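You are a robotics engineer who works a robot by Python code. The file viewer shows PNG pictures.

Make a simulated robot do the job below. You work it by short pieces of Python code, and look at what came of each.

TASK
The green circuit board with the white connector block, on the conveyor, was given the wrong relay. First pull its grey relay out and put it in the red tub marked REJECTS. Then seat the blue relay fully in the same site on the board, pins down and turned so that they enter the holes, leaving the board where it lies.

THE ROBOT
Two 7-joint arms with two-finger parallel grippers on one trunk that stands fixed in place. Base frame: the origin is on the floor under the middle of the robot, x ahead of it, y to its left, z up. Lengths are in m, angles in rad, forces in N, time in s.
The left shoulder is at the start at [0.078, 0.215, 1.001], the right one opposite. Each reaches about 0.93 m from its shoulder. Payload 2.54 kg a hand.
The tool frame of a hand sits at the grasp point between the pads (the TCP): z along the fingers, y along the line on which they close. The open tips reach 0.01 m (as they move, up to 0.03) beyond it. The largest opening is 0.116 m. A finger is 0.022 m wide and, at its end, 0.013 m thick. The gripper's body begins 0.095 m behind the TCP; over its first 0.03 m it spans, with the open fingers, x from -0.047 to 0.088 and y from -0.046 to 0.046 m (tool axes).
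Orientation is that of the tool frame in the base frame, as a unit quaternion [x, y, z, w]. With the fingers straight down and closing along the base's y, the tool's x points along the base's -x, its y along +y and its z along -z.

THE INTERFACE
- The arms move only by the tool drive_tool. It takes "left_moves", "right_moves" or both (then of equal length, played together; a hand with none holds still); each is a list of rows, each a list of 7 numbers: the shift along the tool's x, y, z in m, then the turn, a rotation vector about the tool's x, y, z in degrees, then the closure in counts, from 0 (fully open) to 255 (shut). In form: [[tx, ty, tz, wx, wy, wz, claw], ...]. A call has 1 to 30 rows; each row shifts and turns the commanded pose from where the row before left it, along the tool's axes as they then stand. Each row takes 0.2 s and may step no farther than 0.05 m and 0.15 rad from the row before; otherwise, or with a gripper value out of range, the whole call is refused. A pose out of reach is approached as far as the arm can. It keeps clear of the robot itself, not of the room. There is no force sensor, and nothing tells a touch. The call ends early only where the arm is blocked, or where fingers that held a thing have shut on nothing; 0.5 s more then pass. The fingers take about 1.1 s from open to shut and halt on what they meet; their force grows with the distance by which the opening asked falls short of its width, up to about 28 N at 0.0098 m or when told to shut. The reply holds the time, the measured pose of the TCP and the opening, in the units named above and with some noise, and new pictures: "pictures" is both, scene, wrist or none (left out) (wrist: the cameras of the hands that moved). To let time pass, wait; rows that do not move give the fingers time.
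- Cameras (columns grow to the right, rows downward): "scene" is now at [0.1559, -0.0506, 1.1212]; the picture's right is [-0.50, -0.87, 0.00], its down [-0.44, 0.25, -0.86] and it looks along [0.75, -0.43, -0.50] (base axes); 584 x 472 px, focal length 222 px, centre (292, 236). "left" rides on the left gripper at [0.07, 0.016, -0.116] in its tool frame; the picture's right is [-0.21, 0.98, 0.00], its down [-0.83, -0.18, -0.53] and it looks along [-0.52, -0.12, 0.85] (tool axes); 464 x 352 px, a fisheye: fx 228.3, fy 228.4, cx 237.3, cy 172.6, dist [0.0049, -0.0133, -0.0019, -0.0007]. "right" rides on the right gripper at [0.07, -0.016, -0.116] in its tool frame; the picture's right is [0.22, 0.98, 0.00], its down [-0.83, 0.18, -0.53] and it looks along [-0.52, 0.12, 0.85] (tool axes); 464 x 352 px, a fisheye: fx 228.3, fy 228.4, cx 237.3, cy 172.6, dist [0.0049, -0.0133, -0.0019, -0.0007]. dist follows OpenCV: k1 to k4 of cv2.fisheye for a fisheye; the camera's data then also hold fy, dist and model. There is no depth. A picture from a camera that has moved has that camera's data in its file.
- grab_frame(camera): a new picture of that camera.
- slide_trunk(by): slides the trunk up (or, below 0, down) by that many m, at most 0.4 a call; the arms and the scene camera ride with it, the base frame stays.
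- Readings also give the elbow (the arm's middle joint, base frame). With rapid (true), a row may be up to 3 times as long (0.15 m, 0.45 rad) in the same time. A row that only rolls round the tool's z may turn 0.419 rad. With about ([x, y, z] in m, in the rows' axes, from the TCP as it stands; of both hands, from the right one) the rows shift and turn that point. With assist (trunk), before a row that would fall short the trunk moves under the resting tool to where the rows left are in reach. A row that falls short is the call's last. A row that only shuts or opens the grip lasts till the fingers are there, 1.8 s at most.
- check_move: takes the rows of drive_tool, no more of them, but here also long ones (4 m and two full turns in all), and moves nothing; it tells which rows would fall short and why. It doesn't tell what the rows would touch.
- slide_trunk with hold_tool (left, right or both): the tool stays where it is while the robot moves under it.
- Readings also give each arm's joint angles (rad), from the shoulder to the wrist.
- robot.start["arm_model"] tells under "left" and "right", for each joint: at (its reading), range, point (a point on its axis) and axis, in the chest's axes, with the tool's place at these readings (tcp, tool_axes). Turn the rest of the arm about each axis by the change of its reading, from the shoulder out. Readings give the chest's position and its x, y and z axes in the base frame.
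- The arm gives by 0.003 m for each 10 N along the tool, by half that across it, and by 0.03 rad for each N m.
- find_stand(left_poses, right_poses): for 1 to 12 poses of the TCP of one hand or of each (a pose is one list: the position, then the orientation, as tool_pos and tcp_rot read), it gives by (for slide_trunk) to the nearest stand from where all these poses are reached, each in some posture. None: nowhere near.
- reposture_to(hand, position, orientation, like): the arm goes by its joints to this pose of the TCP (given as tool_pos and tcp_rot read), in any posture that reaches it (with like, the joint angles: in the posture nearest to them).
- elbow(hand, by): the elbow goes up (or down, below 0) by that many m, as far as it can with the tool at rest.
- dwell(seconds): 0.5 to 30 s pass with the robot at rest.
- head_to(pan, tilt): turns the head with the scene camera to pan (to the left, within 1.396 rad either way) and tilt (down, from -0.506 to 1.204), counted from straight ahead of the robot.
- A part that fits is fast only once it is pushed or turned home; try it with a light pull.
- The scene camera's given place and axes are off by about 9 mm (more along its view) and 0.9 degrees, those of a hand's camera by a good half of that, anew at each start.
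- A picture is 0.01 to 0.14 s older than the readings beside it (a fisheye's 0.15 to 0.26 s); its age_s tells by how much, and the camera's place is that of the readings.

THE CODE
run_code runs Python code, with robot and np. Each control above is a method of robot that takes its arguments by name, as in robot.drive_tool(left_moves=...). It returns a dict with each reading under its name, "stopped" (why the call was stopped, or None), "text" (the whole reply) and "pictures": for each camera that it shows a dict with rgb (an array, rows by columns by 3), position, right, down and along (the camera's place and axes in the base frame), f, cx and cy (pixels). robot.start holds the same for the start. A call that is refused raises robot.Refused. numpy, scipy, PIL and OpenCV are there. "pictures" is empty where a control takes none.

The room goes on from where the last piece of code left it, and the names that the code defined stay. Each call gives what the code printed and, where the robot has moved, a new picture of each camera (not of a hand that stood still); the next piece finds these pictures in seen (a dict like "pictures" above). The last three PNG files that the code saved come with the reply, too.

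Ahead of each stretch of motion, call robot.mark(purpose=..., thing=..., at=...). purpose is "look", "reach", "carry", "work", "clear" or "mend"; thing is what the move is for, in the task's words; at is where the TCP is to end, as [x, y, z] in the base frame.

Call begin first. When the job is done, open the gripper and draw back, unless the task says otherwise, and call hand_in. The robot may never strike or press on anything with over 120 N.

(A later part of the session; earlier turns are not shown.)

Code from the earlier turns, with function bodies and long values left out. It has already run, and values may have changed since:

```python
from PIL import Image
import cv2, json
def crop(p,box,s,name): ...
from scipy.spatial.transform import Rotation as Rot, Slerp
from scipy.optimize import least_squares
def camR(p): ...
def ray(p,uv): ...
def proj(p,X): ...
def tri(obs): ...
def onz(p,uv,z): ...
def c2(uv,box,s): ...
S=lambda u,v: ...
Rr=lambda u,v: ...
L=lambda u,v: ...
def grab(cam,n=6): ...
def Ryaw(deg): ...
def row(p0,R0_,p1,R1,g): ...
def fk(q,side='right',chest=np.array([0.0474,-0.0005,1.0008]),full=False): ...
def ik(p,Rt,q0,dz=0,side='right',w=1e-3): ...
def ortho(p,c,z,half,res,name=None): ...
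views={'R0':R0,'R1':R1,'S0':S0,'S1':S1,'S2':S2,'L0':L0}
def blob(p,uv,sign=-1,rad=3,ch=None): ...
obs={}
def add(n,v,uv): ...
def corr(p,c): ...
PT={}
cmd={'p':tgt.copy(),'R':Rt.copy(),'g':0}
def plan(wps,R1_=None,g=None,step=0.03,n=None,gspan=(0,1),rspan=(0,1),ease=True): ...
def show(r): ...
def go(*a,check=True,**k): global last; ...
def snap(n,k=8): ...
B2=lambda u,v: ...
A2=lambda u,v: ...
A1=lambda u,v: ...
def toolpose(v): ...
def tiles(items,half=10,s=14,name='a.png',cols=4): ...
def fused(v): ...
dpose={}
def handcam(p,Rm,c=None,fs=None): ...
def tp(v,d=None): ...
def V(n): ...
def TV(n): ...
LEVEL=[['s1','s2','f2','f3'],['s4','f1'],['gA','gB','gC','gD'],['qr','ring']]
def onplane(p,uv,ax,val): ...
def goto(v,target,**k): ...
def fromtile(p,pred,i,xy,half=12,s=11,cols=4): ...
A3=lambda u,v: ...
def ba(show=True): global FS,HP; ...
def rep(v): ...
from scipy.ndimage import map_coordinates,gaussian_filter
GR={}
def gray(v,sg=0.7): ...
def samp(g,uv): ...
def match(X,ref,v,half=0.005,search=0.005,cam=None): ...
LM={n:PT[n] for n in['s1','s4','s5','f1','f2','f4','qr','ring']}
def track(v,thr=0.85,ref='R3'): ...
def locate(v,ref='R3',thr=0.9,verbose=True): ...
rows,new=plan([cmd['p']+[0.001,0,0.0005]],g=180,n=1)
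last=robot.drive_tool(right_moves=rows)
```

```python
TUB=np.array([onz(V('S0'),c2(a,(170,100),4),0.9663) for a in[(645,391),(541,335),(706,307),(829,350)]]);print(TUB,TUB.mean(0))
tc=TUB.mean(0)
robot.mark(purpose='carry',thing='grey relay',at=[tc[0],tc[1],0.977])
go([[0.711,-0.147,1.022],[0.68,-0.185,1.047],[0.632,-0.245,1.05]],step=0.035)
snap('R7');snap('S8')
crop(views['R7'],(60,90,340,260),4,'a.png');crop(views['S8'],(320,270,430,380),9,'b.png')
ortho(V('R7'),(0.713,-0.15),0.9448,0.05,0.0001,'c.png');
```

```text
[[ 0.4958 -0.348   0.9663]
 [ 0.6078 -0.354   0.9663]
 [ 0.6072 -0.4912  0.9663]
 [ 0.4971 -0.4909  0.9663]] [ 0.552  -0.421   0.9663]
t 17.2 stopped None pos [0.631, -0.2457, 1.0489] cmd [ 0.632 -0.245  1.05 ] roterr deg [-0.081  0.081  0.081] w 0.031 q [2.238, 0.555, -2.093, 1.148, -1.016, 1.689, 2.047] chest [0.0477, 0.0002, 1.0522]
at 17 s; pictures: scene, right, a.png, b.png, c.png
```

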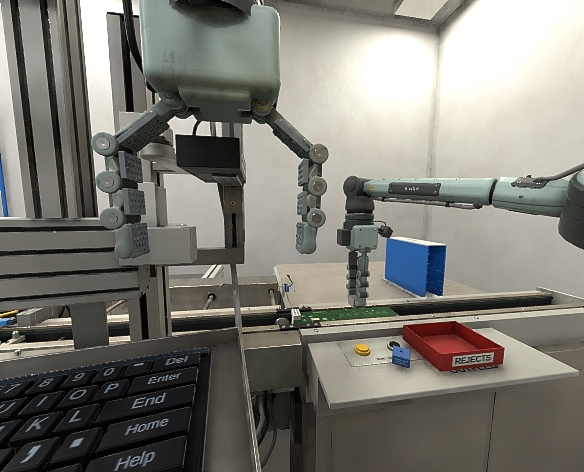

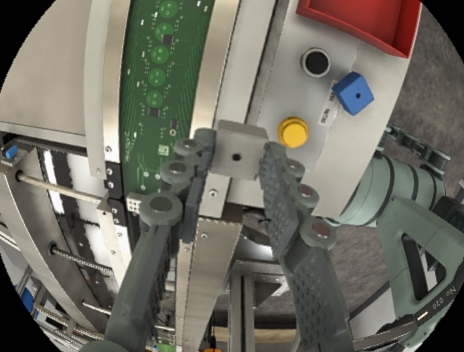

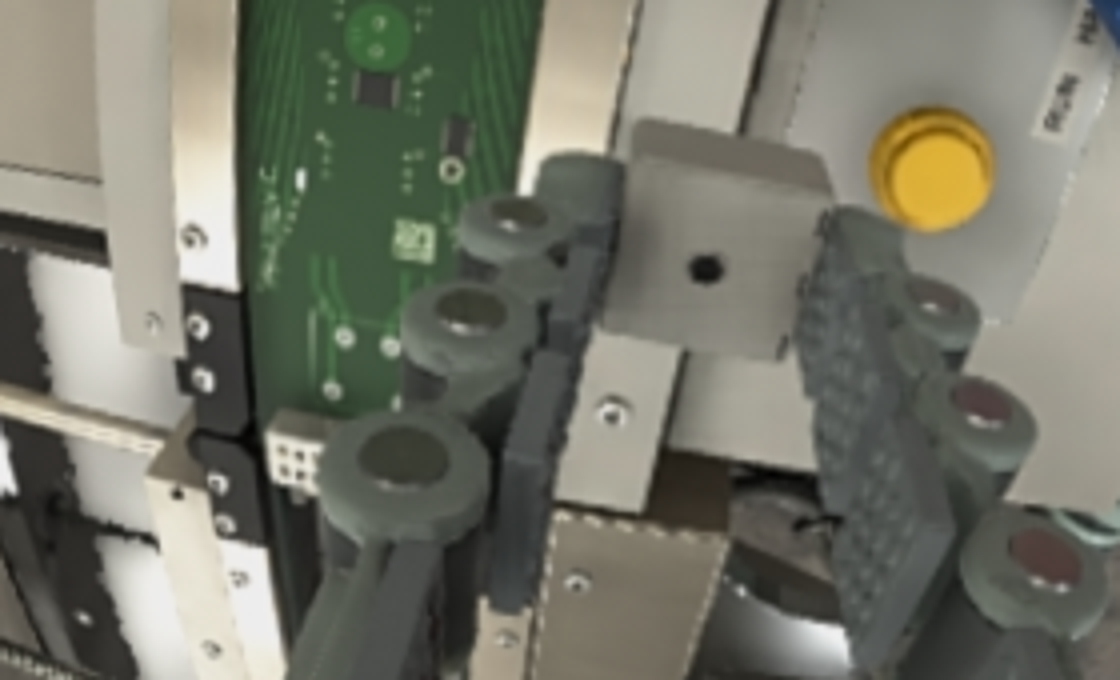

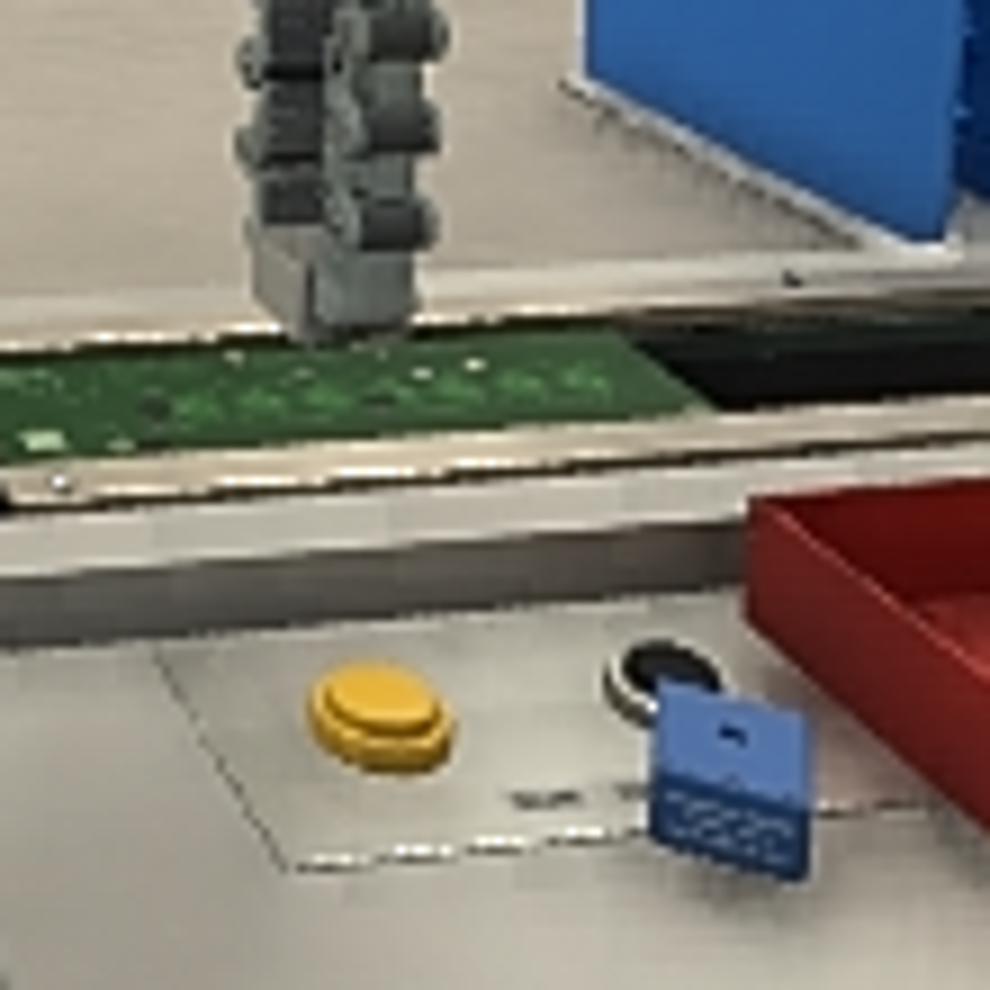

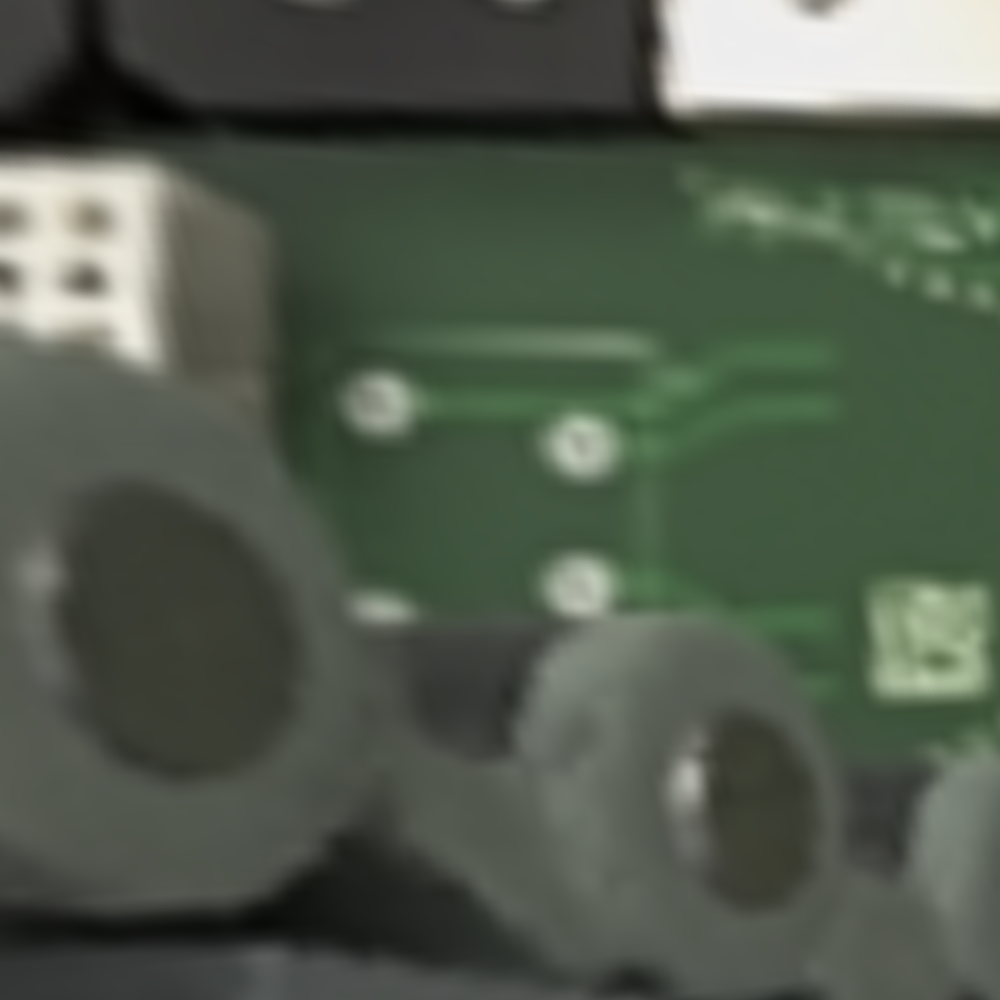

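```python
track('R7',ref='R2',thr=0.88)
R7=views['R7']
add('bdot','R7',blob(R7,(358,95.5),rad=4))
for n,uv,z in [('run',c2((330,535),(230,0),6),0.928),('blk',obs['blk']['R1'],0.939)]:
    add(n,'R1',uv)
    for v in('R2','R7'):
        u,c=match(onz(V('R1'),uv,z),'R1',v,half=0.011);print(n,v,c)
        if c>0.85: add(n,v,u)
ba(['run','blk','bdot','gdot','qr','gA','gB','gC','gD','cr'])
crop(R7,(290,0,430,130),7,'a.png')
a=np.hstack([ortho(V(v),PT['bdot'],PT['bdot'][2]-0.0015,0.03,0.0001) for v in('R1','R7')]);Image.fromarray(a).save('b.png')
print(tri([(V('R1'),c2((762,322),(230,0),6)),(V('R7'),(391,46))]))
print(onplane(V('S0'),c2((645,447),(170,100),4),0,0.4958))
```

```text
R7 {'s1': np.float64(0.61), 's4': np.float64(0.26), 's5': np.float64(0.45), 'f1': np.float64(0.37), 'f2': np.float64(0.85), 'f4': np.float64(0.88), 'qr': np.float64(0.82), 'ring': np.float64(0.97), 'b0': np.float64(0.9), 'b1': np.float64(0.85), 'b2': np.float64(0.87), 'b3': np.float64(0.94), 'b4': np.float64(0.99), 'b5': np.float64(0.64), 'b6': np.float64(0.95)}
run R2 0.3143776770557296
run R7 0.6467806890946877
blk R2 0.9244591184580886
blk R7 0.9664063430138544
gdot [ 0.7138 -0.1475  0.9659] [0.0005 0.0013 0.0031] {'S0': [-0.1, 0.4]}
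bdot [ 0.5288 -0.2955  0.9554] [0.0007 0.0013 0.0031] {}
blk [ 0.5734 -0.3115  0.9393] [0.0006 0.0013 0.0031] {}
qr [ 0.7005 -0.1921  0.945 ] [0.0005 0.0013 0.0031] {'R2': [0.4, -0.0]}
gA [ 0.7288 -0.1626  0.964 ] [0.0006 0.0013 0.0032] {'R1': [-0.2, -0.4]}
gB [ 0.6975 -0.1628  0.964 ] [0.0006 0.0013 0.0032] {}
gC [ 0.6969 -0.1316  0.964 ] [0.0006 0.0013 0.0032] {}
gD [ 0.7287 -0.1322  0.964 ] [0.0006 0.0014 0.0032] {'R1': [-0.1, -0.5]}
cr [ 0.6864 -0.1631  0.9537] [0.0005 0.0013 0.0031] {}
cost 76.61459899405023 188 R [ 0.0002 -0.0014  0.0134  0.0041  0.0008 -0.0006] [0.0005 0.0019 0.0028 0.0029 0.0024 0.0013] S [ 0.0038 -0.0054 -0.0163 -0.0011  0.0051 -0.0037] fs -0.0014199686623664006 0.002714521686674419 hub [ 0.0121  0.0129  0.0137  0.0141 -0.0193 -0.0434 -0.0676 -0.0011 -0.0243 -0.0487]
{'R0': array([-0.0005, -0.0001,  0.0006,  0.0021, -0.0008, -0.0004]), 'R1': array([-0.0005, -0.0001, -0.0001, -0.0017, -0.0005, -0.0006]), 'R2': array([-0.0018, -0.    , -0.0004, -0.0009,  0.0038,  0.0032]), 'R3': array([ 0.0007, -0.0013,  0.0028, -0.0023, -0.0017, -0.0009]), 'R4': array([ 0.0004, -0.0005, -0.0015,  0.    , -0.0017, -0.0002]), 'R5': array([ 0.0006,  0.0001, -0.0019, -0.0023, -0.0029,  0.0005]), 'R6': array([-0.0005,  0.002 , -0.0028, -0.0023, -0.0116, -0.0024]), 'R7': array([ 0.0018,  0.0024, -0.0018,  0.0029, -0.0023, -0.0007])}
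(array([ 0.4945, -0.3627,  0.9347]), [array([-0.7,  0.4]), array([ 0.6, -0.7])])
[ 0.4958 -0.3532  0.9325]
at 17 s; pictures: a.png, b.png
```

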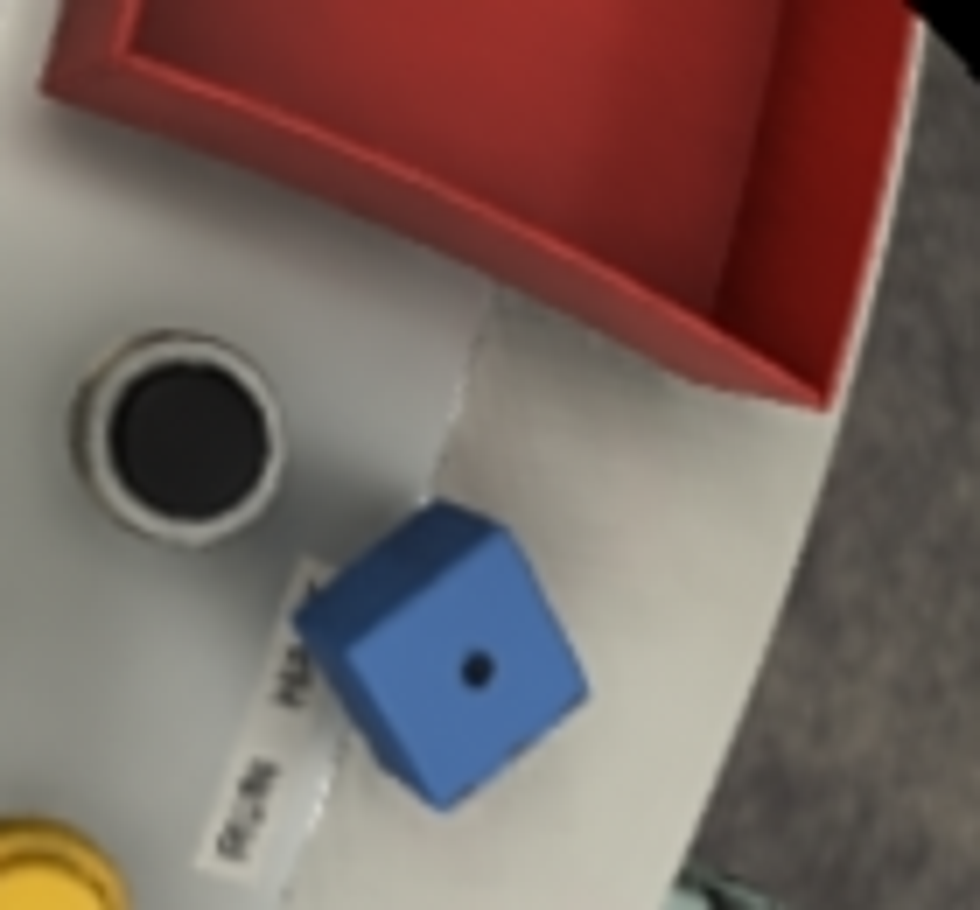

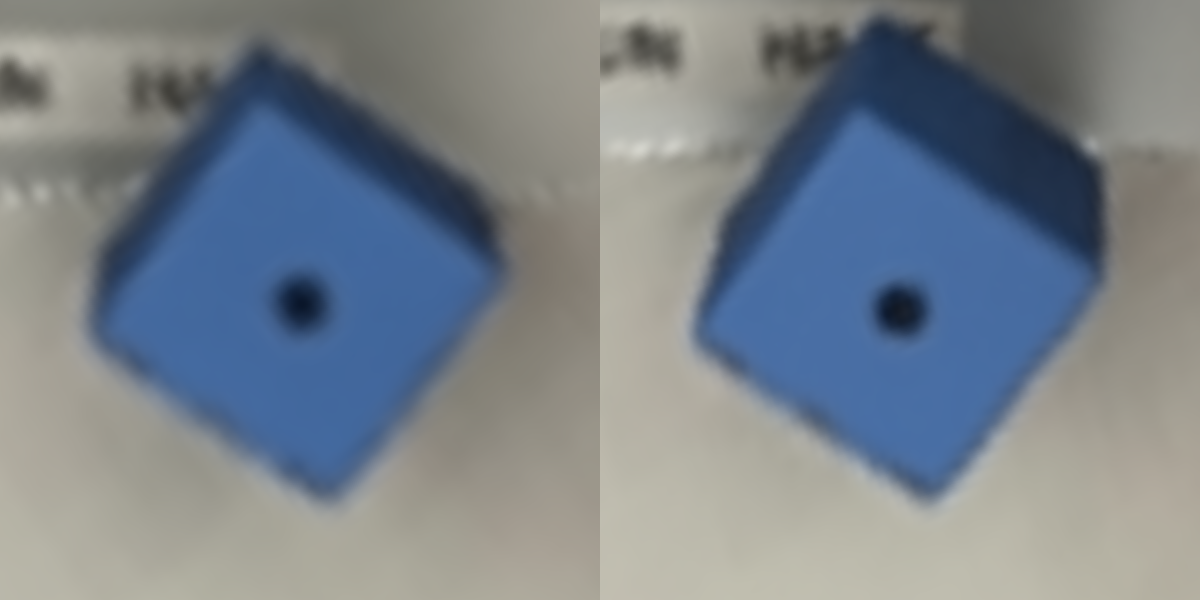

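```python
go([[0.575,-0.365,1.045],[0.553,-0.415,1.02],[0.552,-0.418,0.979]],Ryaw(-100),step=0.035,rspan=(0,0.7))
snap('R8');snap('S9')
crop(views['R8'],(100,40,420,300),3.5,'a.png');crop(views['S9'],(380,280,520,390),8,'b.png')
print(blob(views['R8'],A3(520,523),rad=6))
```

```text
t 19.5 stopped None pos [0.5523, -0.4175, 0.9799] cmd [ 0.552 -0.418  0.979] roterr deg [0.0878 0.0737 0.1834] w 0.031 q [2.323, 1.035, -2.187, 1.461, -1.22, 1.669, 2.07] chest [0.0492, 0.0011, 1.051]
[236.0027 157.0189]
at 19 s; pictures: scene, right, a.png, b.png
```

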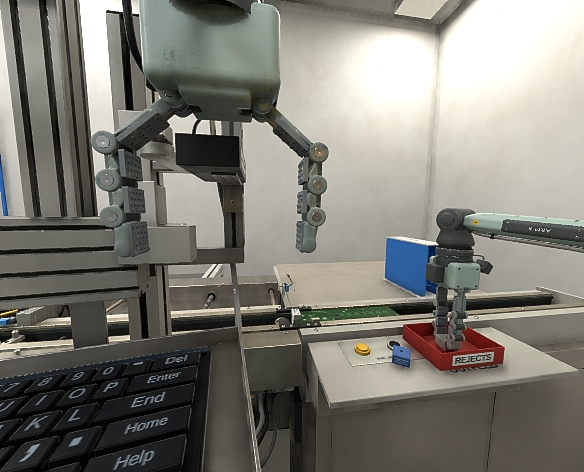

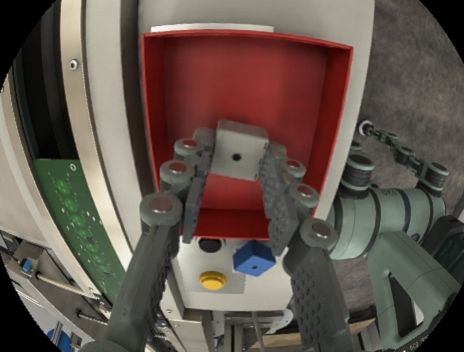

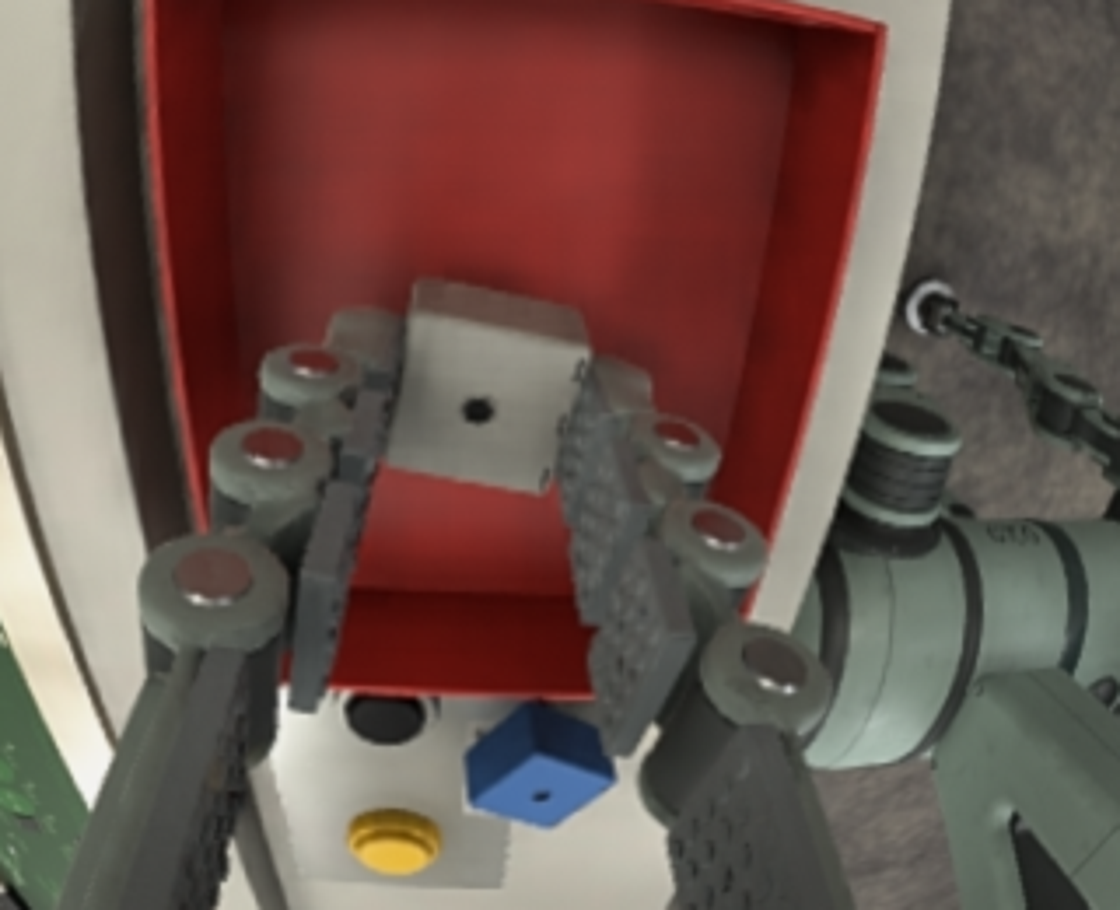

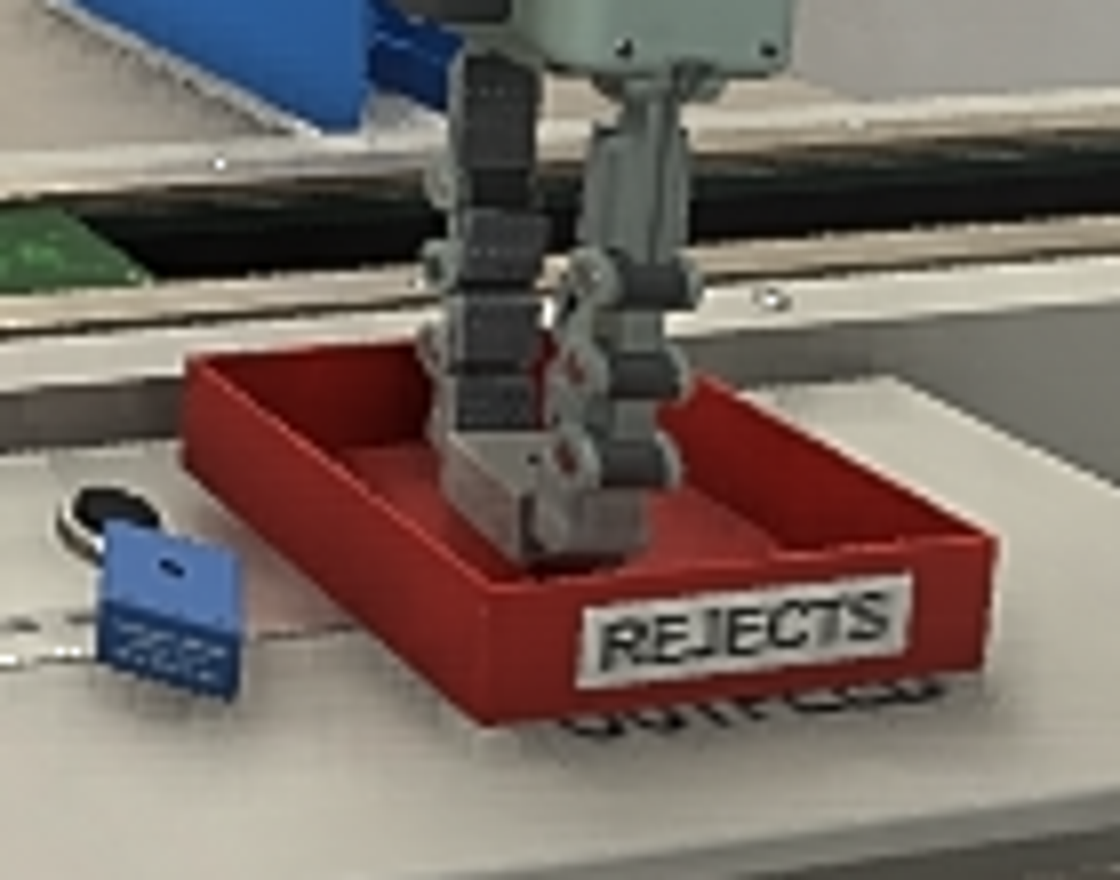

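```python
rows,new=plan([cmd['p']+[0,0,-0.003]],n=1);last=robot.drive_tool(right_moves=rows);cmd.update(new)
robot.mark(purpose='clear',thing='grey relay',at=[0.552,-0.416,1.012])
last=robot.drive_tool(right_moves=[[0,0,0,0,0,0,145]]);cmd['g']=145;show(last)
snap('R9')
robot.mark(purpose='reach',thing='blue relay',at=[0.5288,-0.2955,0.973])
go([[0.552,-0.416,1.008],[0.543,-0.365,1.027],[0.531,-0.308,1.018],[0.5285,-0.2962,0.995]],Ryaw(-125.7),step=0.025,rspan=(0.2,0.9))
snap('R10');snap('S10')
crop(views['R10'],(150,50,340,210),6,'a.png');crop(views['S10'],(360,280,520,390),7,'b.png')
ortho(V('R10'),PT['bdot'],PT['bdot'][2]-0.0015,0.04,0.0001,'c.png');
```

```text
t 20.7 stopped None pos [0.5533, -0.4162, 0.9775] cmd [ 0.552 -0.418  0.976] roterr deg [0.0878 0.0737 0.1834] w 0.0506 q [2.321, 1.035, -2.187, 1.463, -1.222, 1.663, 2.07] chest [0.0492, 0.0011, 1.051]
t 23.0 stopped None pos [0.5301, -0.2958, 0.9941] cmd [ 0.5285 -0.2962  0.995 ] roterr deg [ 0.0523 -0.102  -0.2987] w 0.0506 q [2.374, 0.911, -2.162, 1.674, -1.105, 1.606, 2.826] chest [0.0474, 0.0004, 1.0519]
at 23 s; pictures: scene, right, a.png, b.png, c.png
```

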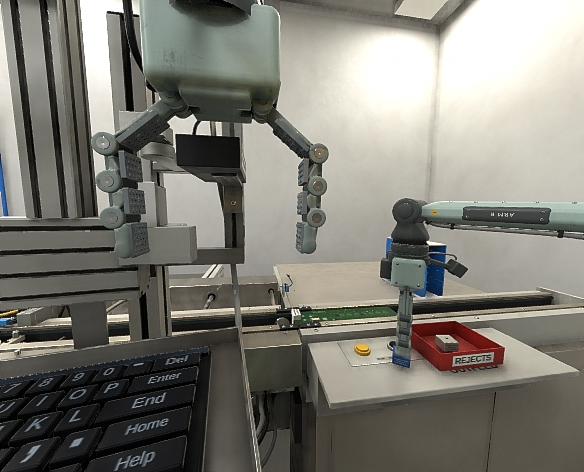

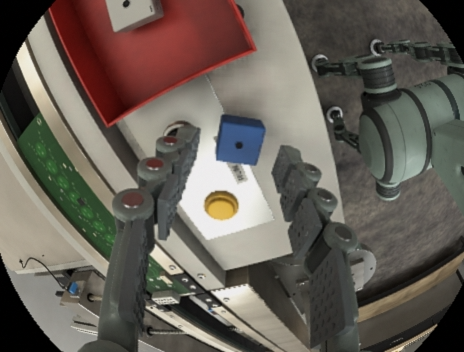

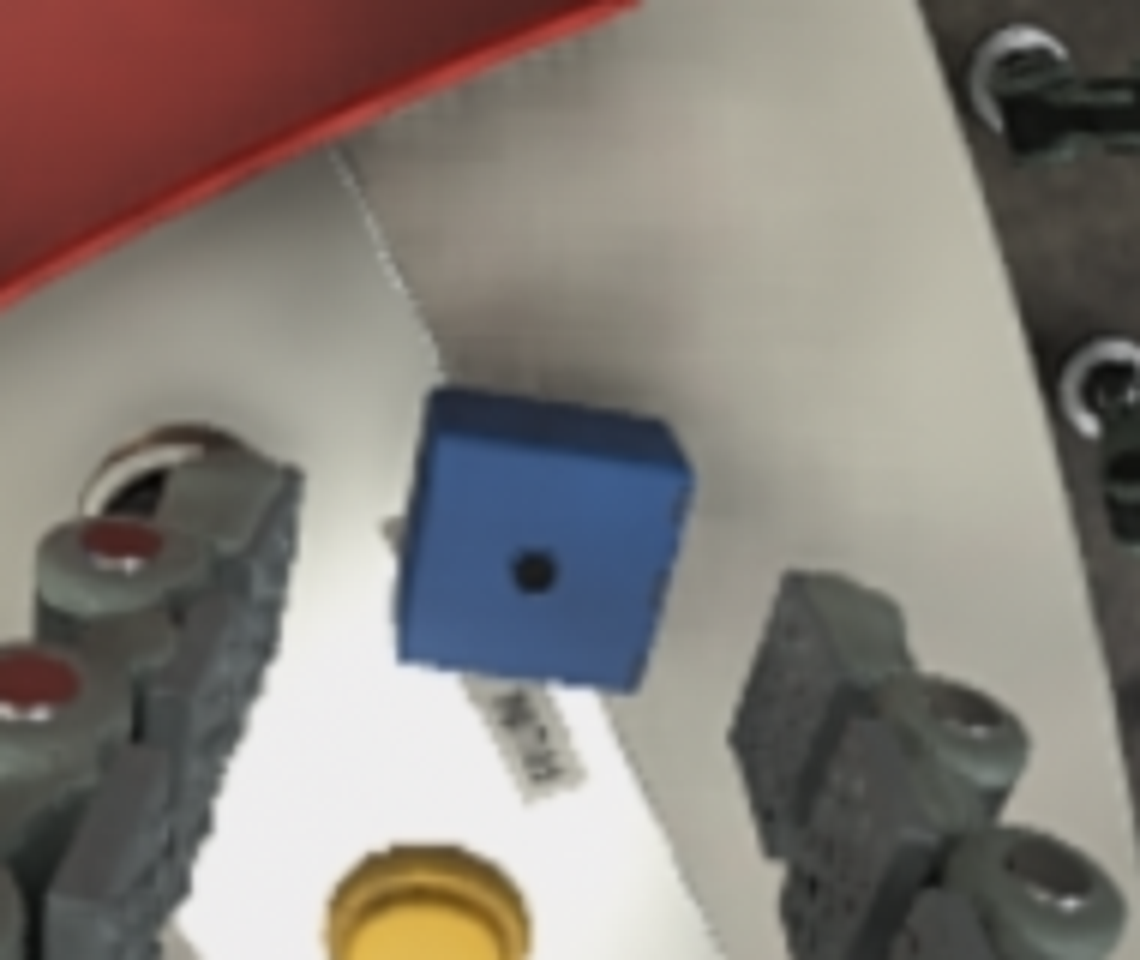

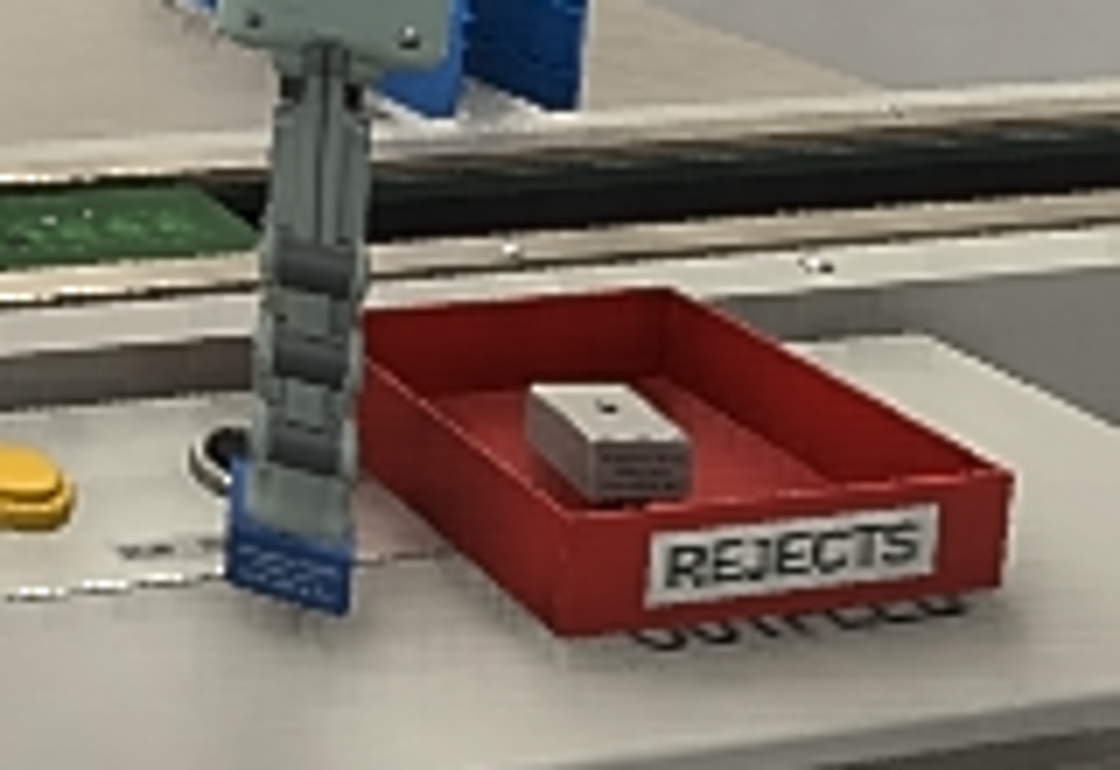

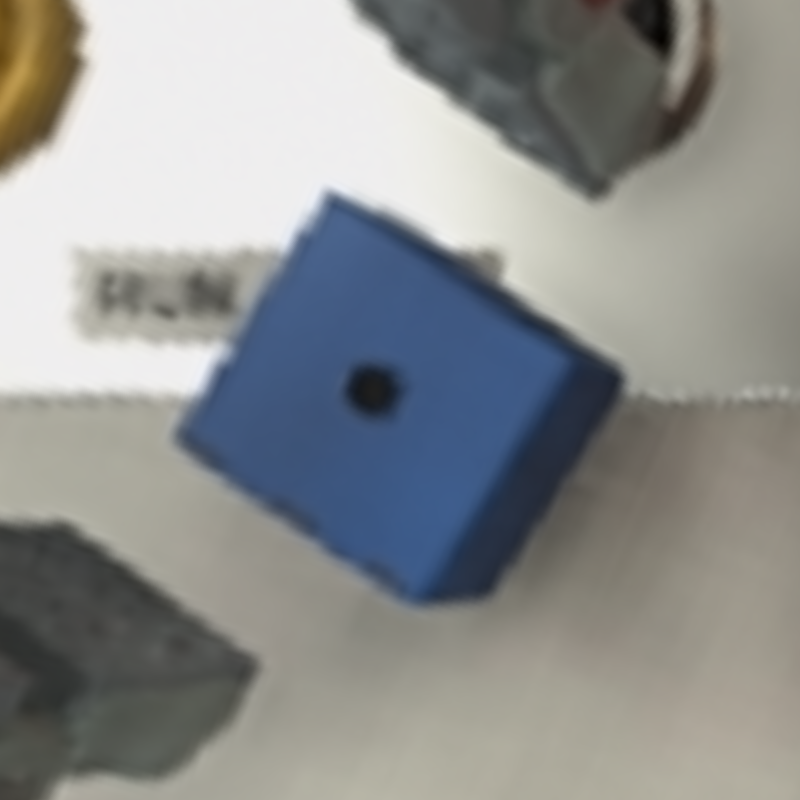

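```python
from PIL import ImageDraw
def boxpts(b): # b: top centre(3), rotvec(3), ax, by, h ; local x = away from label
    Rm=Rot.from_rotvec(b[3:6]).as_matrix()
    c=np.array([[sx*b[6]/2,sy*b[7]/2,z] for z in(0,-b[8]) for sx,sy in[(1,1),(-1,1),(-1,-1),(1,-1)]])
    return c@Rm.T+b[:3],Rm
FACES={'top':([0,1,2,3],[0,0,1]),'+y':([0,1,5,4],[0,1,0]),'-x':([1,2,6,5],[-1,0,0]),'-y':([2,3,7,6],[0,-1,0]),'+x':([3,0,4,7],[1,0,0])}
def visedges(b,cam,thr=0.12):
    C,Rm=boxpts(b);E=set();bad=set()
    for k,(ii,nn) in FACES.items():
        d=cam['position']-C[ii].mean(0);d/=np.linalg.norm(d);c=d@(Rm@nn)
        es={tuple(sorted((ii[j],ii[(j+1)%4]))) for j in range(4)}
        if c>thr: E|=es
        elif c>0.0: bad|={e for e in es if max(e)<4}
    return sorted(E-bad)
def findedges(b,cam,E=None,rad=2.5,ts=None):
    C,_=boxpts(b);out=[];im=gaussian_filter(np.asarray(cam['rgb'],float),(0.5,0.5,0))
    from scipy.ndimage import spline_filter
    im=[spline_filter(im[...,k]) for k in range(3)]
    for e in (E or visedges(b,cam)):
        a,c=proj(cam,C[list(e)]);Ln=np.linalg.norm(a-c)
        if Ln<7: continue
        nrm=np.array([-(c-a)[1],(c-a)[0]])/Ln
        for t in np.linspace(2.5/Ln,1-2.5/Ln,int(Ln/1.3)):
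            if ts and e in ts and not ts[e](t): continue
            u=proj(cam,C[e[0]]*(1-t)+C[e[1]]*t);s=np.arange(-rad-.3,rad+.31,0.05);q=u+s[:,None]*nrm
            pr=np.stack([map_coordinates(k,[q[:,1],q[:,0]],order=3,prefilter=False) for k in im],1)
            g=np.linalg.norm(pr[12:]-pr[:-12],axis=1);i=g.argmax()
            if 0<i<len(g)-1 and g[i]>5: out.append((e[0],e[1],t,*(u+s[i+6]*nrm),*nrm))
    return np.array(out)
def eres(b,cam,ed):
    C,_=boxpts(b);X=C[ed[:,0].astype(int)]*(1-ed[:,2:3])+C[ed[:,1].astype(int)]*ed[:,2:3]
    return ((proj(cam,X)-ed[:,3:5])*ed[:,5:7]).sum(1)
def drawbox(b,cam,ed=None,half=40,s=7,pts=()):
    C,_=boxpts(b);u0,v0=np.round(proj(cam,C.mean(0))).astype(int);W=(2*half+1)*s
    t=Image.fromarray(np.clip(cam['rgb'],0,255).astype(np.uint8)).crop((u0-half,v0-half,u0+half+1,v0+half+1)).resize((W,W),Image.BICUBIC);d=ImageDraw.Draw(t)
    f=lambda uv:tuple((np.array(uv)-[u0,v0]+half+.5)*s)
    for e in visedges(b,cam,0): d.line([f(proj(cam,C[e[0]]*(1-k)+C[e[1]]*k)) for k in np.linspace(0,1,5)],fill='red')
    if ed is not None:
        for r_ in ed: x,y=f(r_[3:5]);d.ellipse((x-1,y-1,x+1,y+1),fill='yellow')
    for X in pts: x,y=f(proj(cam,X));d.line((x-6,y,x+6,y),fill='magenta');d.line((x,y-6,x,y+6),fill='magenta')
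    return np.array(t)
def fitbox(b,vs,dots,sig=0.0015,its=3):
    sh=np.zeros((len(vs),3));dl=np.array([0,0,0.001]);cams=[V(v) for v in vs]
    def cm(i,sh): q=dict(cams[i]);q['position']=q['position']+sh[i];return q
    for it in range(its+1):
        eds=[findedges(b,cm(i,sh),rad=2.5 if it<2 else 1.5) for i in range(len(vs))] if it else None
        b0=b.copy()
        def f(x):
            s_=x[12:].reshape(-1,3);r_=[s_.ravel()/sig,x[9:12]/0.003];D=x[:3]+Rot.from_rotvec(x[3:6]).apply(x[9:12])
            for i,v in enumerate(vs):
                if eds: r_.append(eres(x[:9],cm(i,s_),eds[i])/0.5)
                r_.append((proj(cm(i,s_),D)-dots[v])/0.15)
            if not eds: r_+= [(x[3:9]-b0[3:9])/1e-5,(x[9:12]-dl)/1e-5]
            return np.concatenate(r_)
        s=least_squares(f,np.r_[b,dl,sh.ravel()],x_scale=0.001,loss='soft_l1' if it else 'linear');b=s.x[:9];dl=s.x[9:12];sh=s.x[12:].reshape(-1,3)
    print('box',b[:3],np.degrees(b[3:6]),b[6:],'dot',dl,'sd',np.sqrt(np.diag(np.linalg.inv(s.jac.T@s.jac)))[:12]);print(sh)
    return b,dl,sh,[drawbox(b,cm(i,sh),eds[i],half=36,s=6) for i in range(len(vs))]
add('bdot','R10',blob(views['R10'],c2((535,572),(150,50),6),rad=6));add('bdot','R8',blob(views['R8'],c2((541,796),(100,40),3.5),rad=4))
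vs=['R1','R2','R7','R8','R10']
bb,bdl,bsh,ims=fitbox(np.r_[PT['bdot']-[0,0,0.001],0,0,np.radians(-35.7),0.0295,0.0295,0.019],vs,obs['bdot'])
Image.fromarray(np.vstack([np.hstack(ims[:3]),np.hstack(ims[3:]+[ims[0]*0])])).save('a.png')
add('gdot','R5',blob(views['R5'],A3(520,523),rad=6))
gb,gdl,gsh,ims=fitbox(np.r_[0.713,-0.1473,0.9645,0,0,0,0.031,0.031,0.019],['R1','R2','R3','R4'],obs['gdot'],sig=0.0002)
Image.fromarray(np.vstack([np.hstack(ims[:2]),np.hstack(ims[2:])])).save('b.png')
```

```text
box [ 0.5288 -0.2942  0.9545] [ -1.0369  -4.875  -34.2865] [0.0304 0.03   0.0187] dot [ 0.001  -0.0001  0.001 ] sd [0.0008 0.0008 0.0014 0.0038 0.0046 0.0032 0.0002 0.0002 0.0002 0.0001 0.0001 0.0002]
[[-0.0003  0.0007 -0.0025]
 [ 0.0001  0.0003 -0.0002]
 [ 0.0002  0.0009 -0.0007]
 [ 0.0002 -0.0004  0.0011]
 [-0.0002 -0.0022  0.002 ]]
box [ 0.7128 -0.1456  0.963 ] [-0.4674 -0.6441 -0.3379] [0.0315 0.0327 0.0179] dot [ 0.001  -0.0013  0.002 ] sd [0.0002 0.0004 0.0008 0.0089 0.0086 0.0033 0.0002 0.0003 0.0005 0.0001 0.0003 0.0005]
[[-0.0002 -0.0002 -0.0001]
 [-0.0001  0.0002 -0.0009]
 [ 0.0001  0.      0.0002]
 [ 0.0003 -0.      0.0005]]
at 23 s; pictures: a.png, b.png
```

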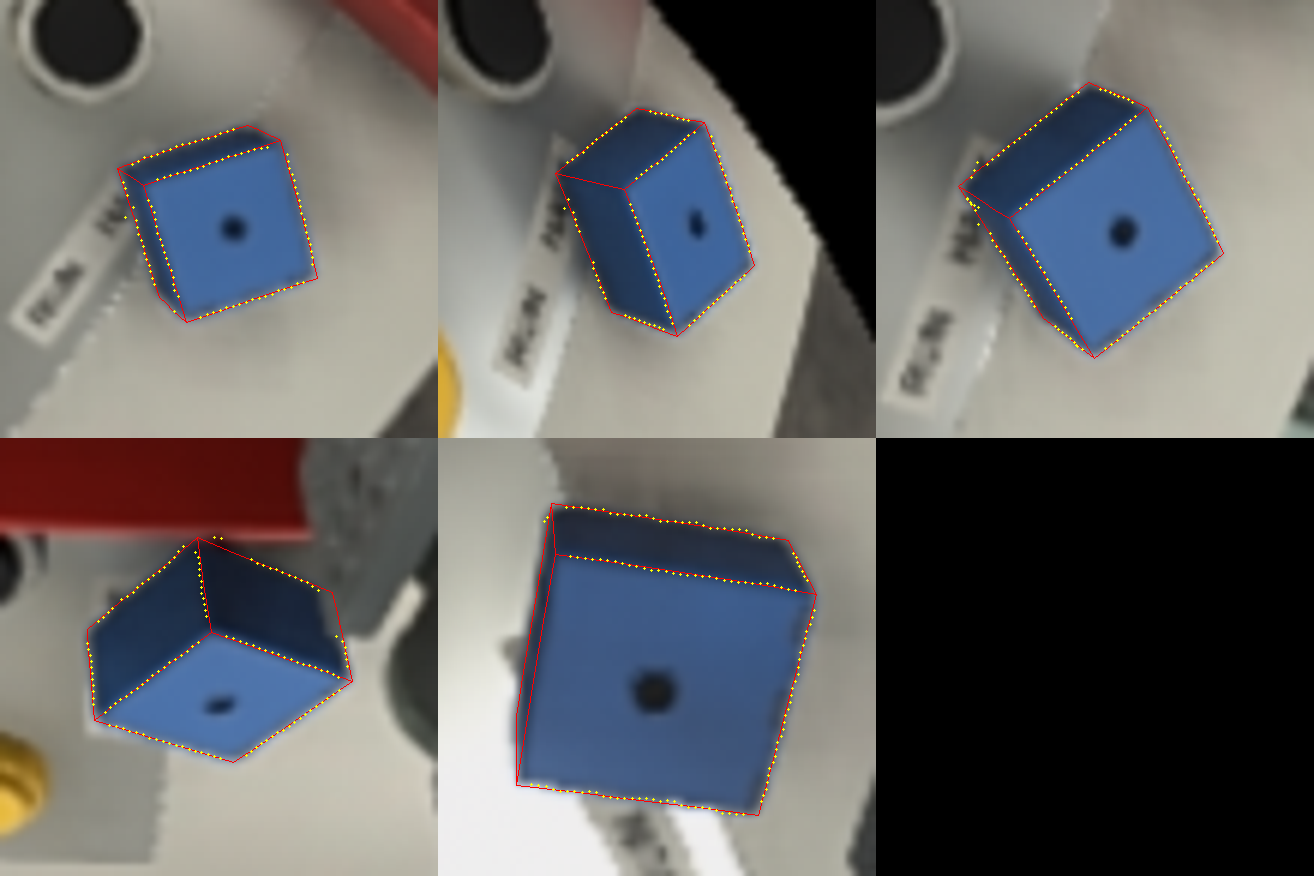

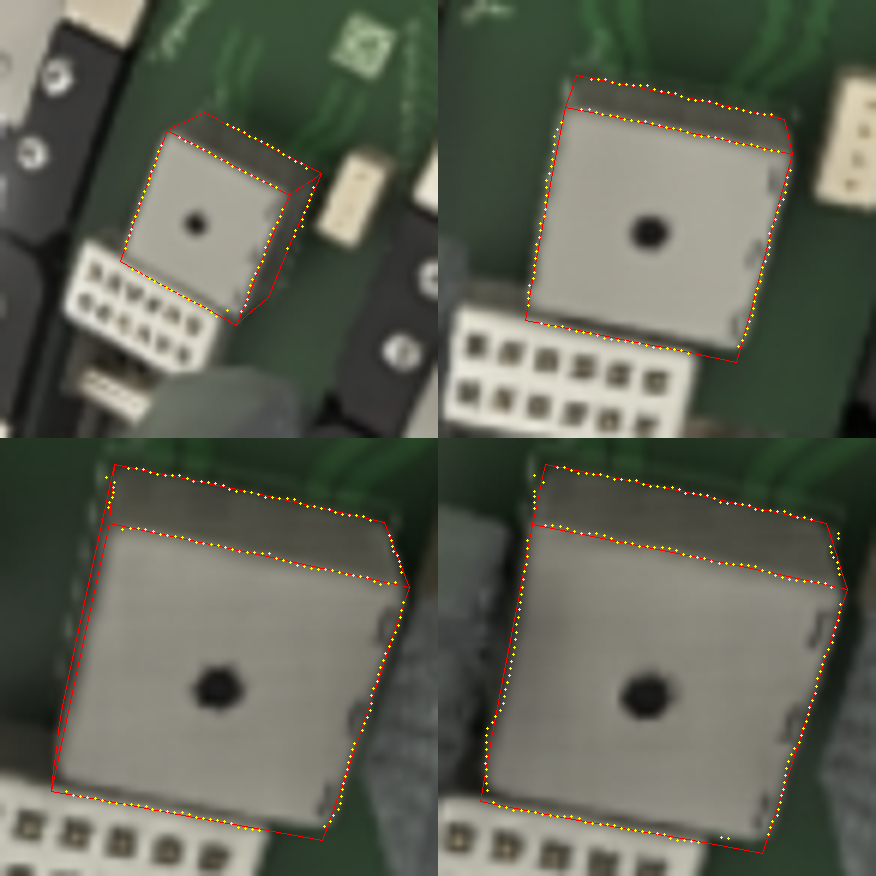

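```python
T=TV('R10');A10=lambda u,v:c2((u,v),(150,50),6)
print([onplane(T,A10(*a),1,s*0.0253) for a,s in[((785,572),1),((728,738),1),((303,470),-1)]])
Rb=Rot.from_rotvec(bb[3:6]).as_matrix();Rg=Rb@Ryaw(-90)
p10,R10r=tp('R10');p10=p10+bsh[-1]
want=bb[:3]+Rb[:,2]*0.0195
Rc=Rg@R10r.T@cmd['R']
print(want,p10,Rb[:,2],np.degrees(Rot.from_matrix(R10r@cmd['R'].T).as_rotvec()))
robot.mark(purpose='reach',thing='blue relay',at=list(want))
go([cmd['p']+want-p10],Rc,g=165,n=5)
snap('R11');snap('S11')
def fitpose(v,b,dot,E=None,ts=None,size=(0.0305,0.0303,0.0188),prior=(0.005,0.03)):
    cam=TV(v);b=np.r_[b[:6],size];b0=b.copy()
    s=least_squares(lambda x:proj(cam,np.r_[x,b[2]]+Rot.from_rotvec(b[3:6]).apply([0.001,0,0.001]))-dot,b[:2]);b[:2]=s.x
    for it in range(3):
        ed=findedges(b,cam,E,rad=2.0 if it<1 else 1.3,ts=ts)
        def f(x):
            return np.r_[eres(np.r_[x,size],cam,ed)/0.4,(proj(cam,x[:3]+Rot.from_rotvec(x[3:]).apply([0.001,0,0.001]))-dot)/0.15,(x[:3]-b0[:3])/prior[0],(Rot.from_rotvec(x[3:])*Rot.from_rotvec(b0[3:6]).inv()).as_rotvec()/prior[1]]
        s=least_squares(f,b[:6],x_scale=0.001,loss='soft_l1');b[:6]=s.x
    print(v,'in tool',b[:3],'rot',np.degrees((Rot.from_rotvec(b[3:6])*Rot.from_matrix(Ryaw(-90))).as_rotvec()),'sd',np.sqrt(np.diag(np.linalg.inv(s.jac.T@s.jac))),'dot',dot)
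    return b,drawbox(b,cam,ed,half=45,s=10)
BT0=np.r_[0,0,0.0195,Rot.from_matrix(Ryaw(-90).T).as_rotvec()]
def finddot(v,c=(236,155),h=12):
    g=gray(v,1.5)[c[1]-h:c[1]+h+1,c[0]-h:c[0]+h+1];i,j=np.unravel_index(g.argmin(),g.shape);return blob(views[v],(c[0]-h+j,c[1]-h+i),rad=6)
bt,im=fitpose('R11',BT0,finddot('R11'));Image.fromarray(im).save('c.png')
crop(views['R11'],(150,70,340,230),6,'a.png');crop(views['S11'],(360,310,450,390),11,'b.png')
```

```text
[array([0.011 , 0.0253, 0.0256]), array([-0.0102,  0.0253,  0.0257]), array([ 0.0144, -0.0253,  0.0183])]
[ 0.5273 -0.2934  0.9739] [ 0.5292 -0.2973  0.9966] [-0.0747  0.0417  0.9963] [ 0.1278 -0.1427 -0.2433]
t 24.2 stopped None pos [0.5267, -0.2926, 0.9719] cmd [ 0.5266 -0.2923  0.9723] roterr deg [ 0.1757  0.0331 -0.3302] w 0.0421 q [2.375, 0.941, -2.178, 1.784, -1.201, 1.534, 2.871] chest [0.0474, 0.0003, 1.0519]
R11 in tool [-0.0003 -0.0012  0.0195] rot [-0.3842  0.1555 -0.0816] sd [0.0001 0.0001 0.0003 0.0095 0.0044 0.0121] dot [234.1756 156.8148]
at 24 s; pictures: scene, right, c.png, a.png, b.png
```

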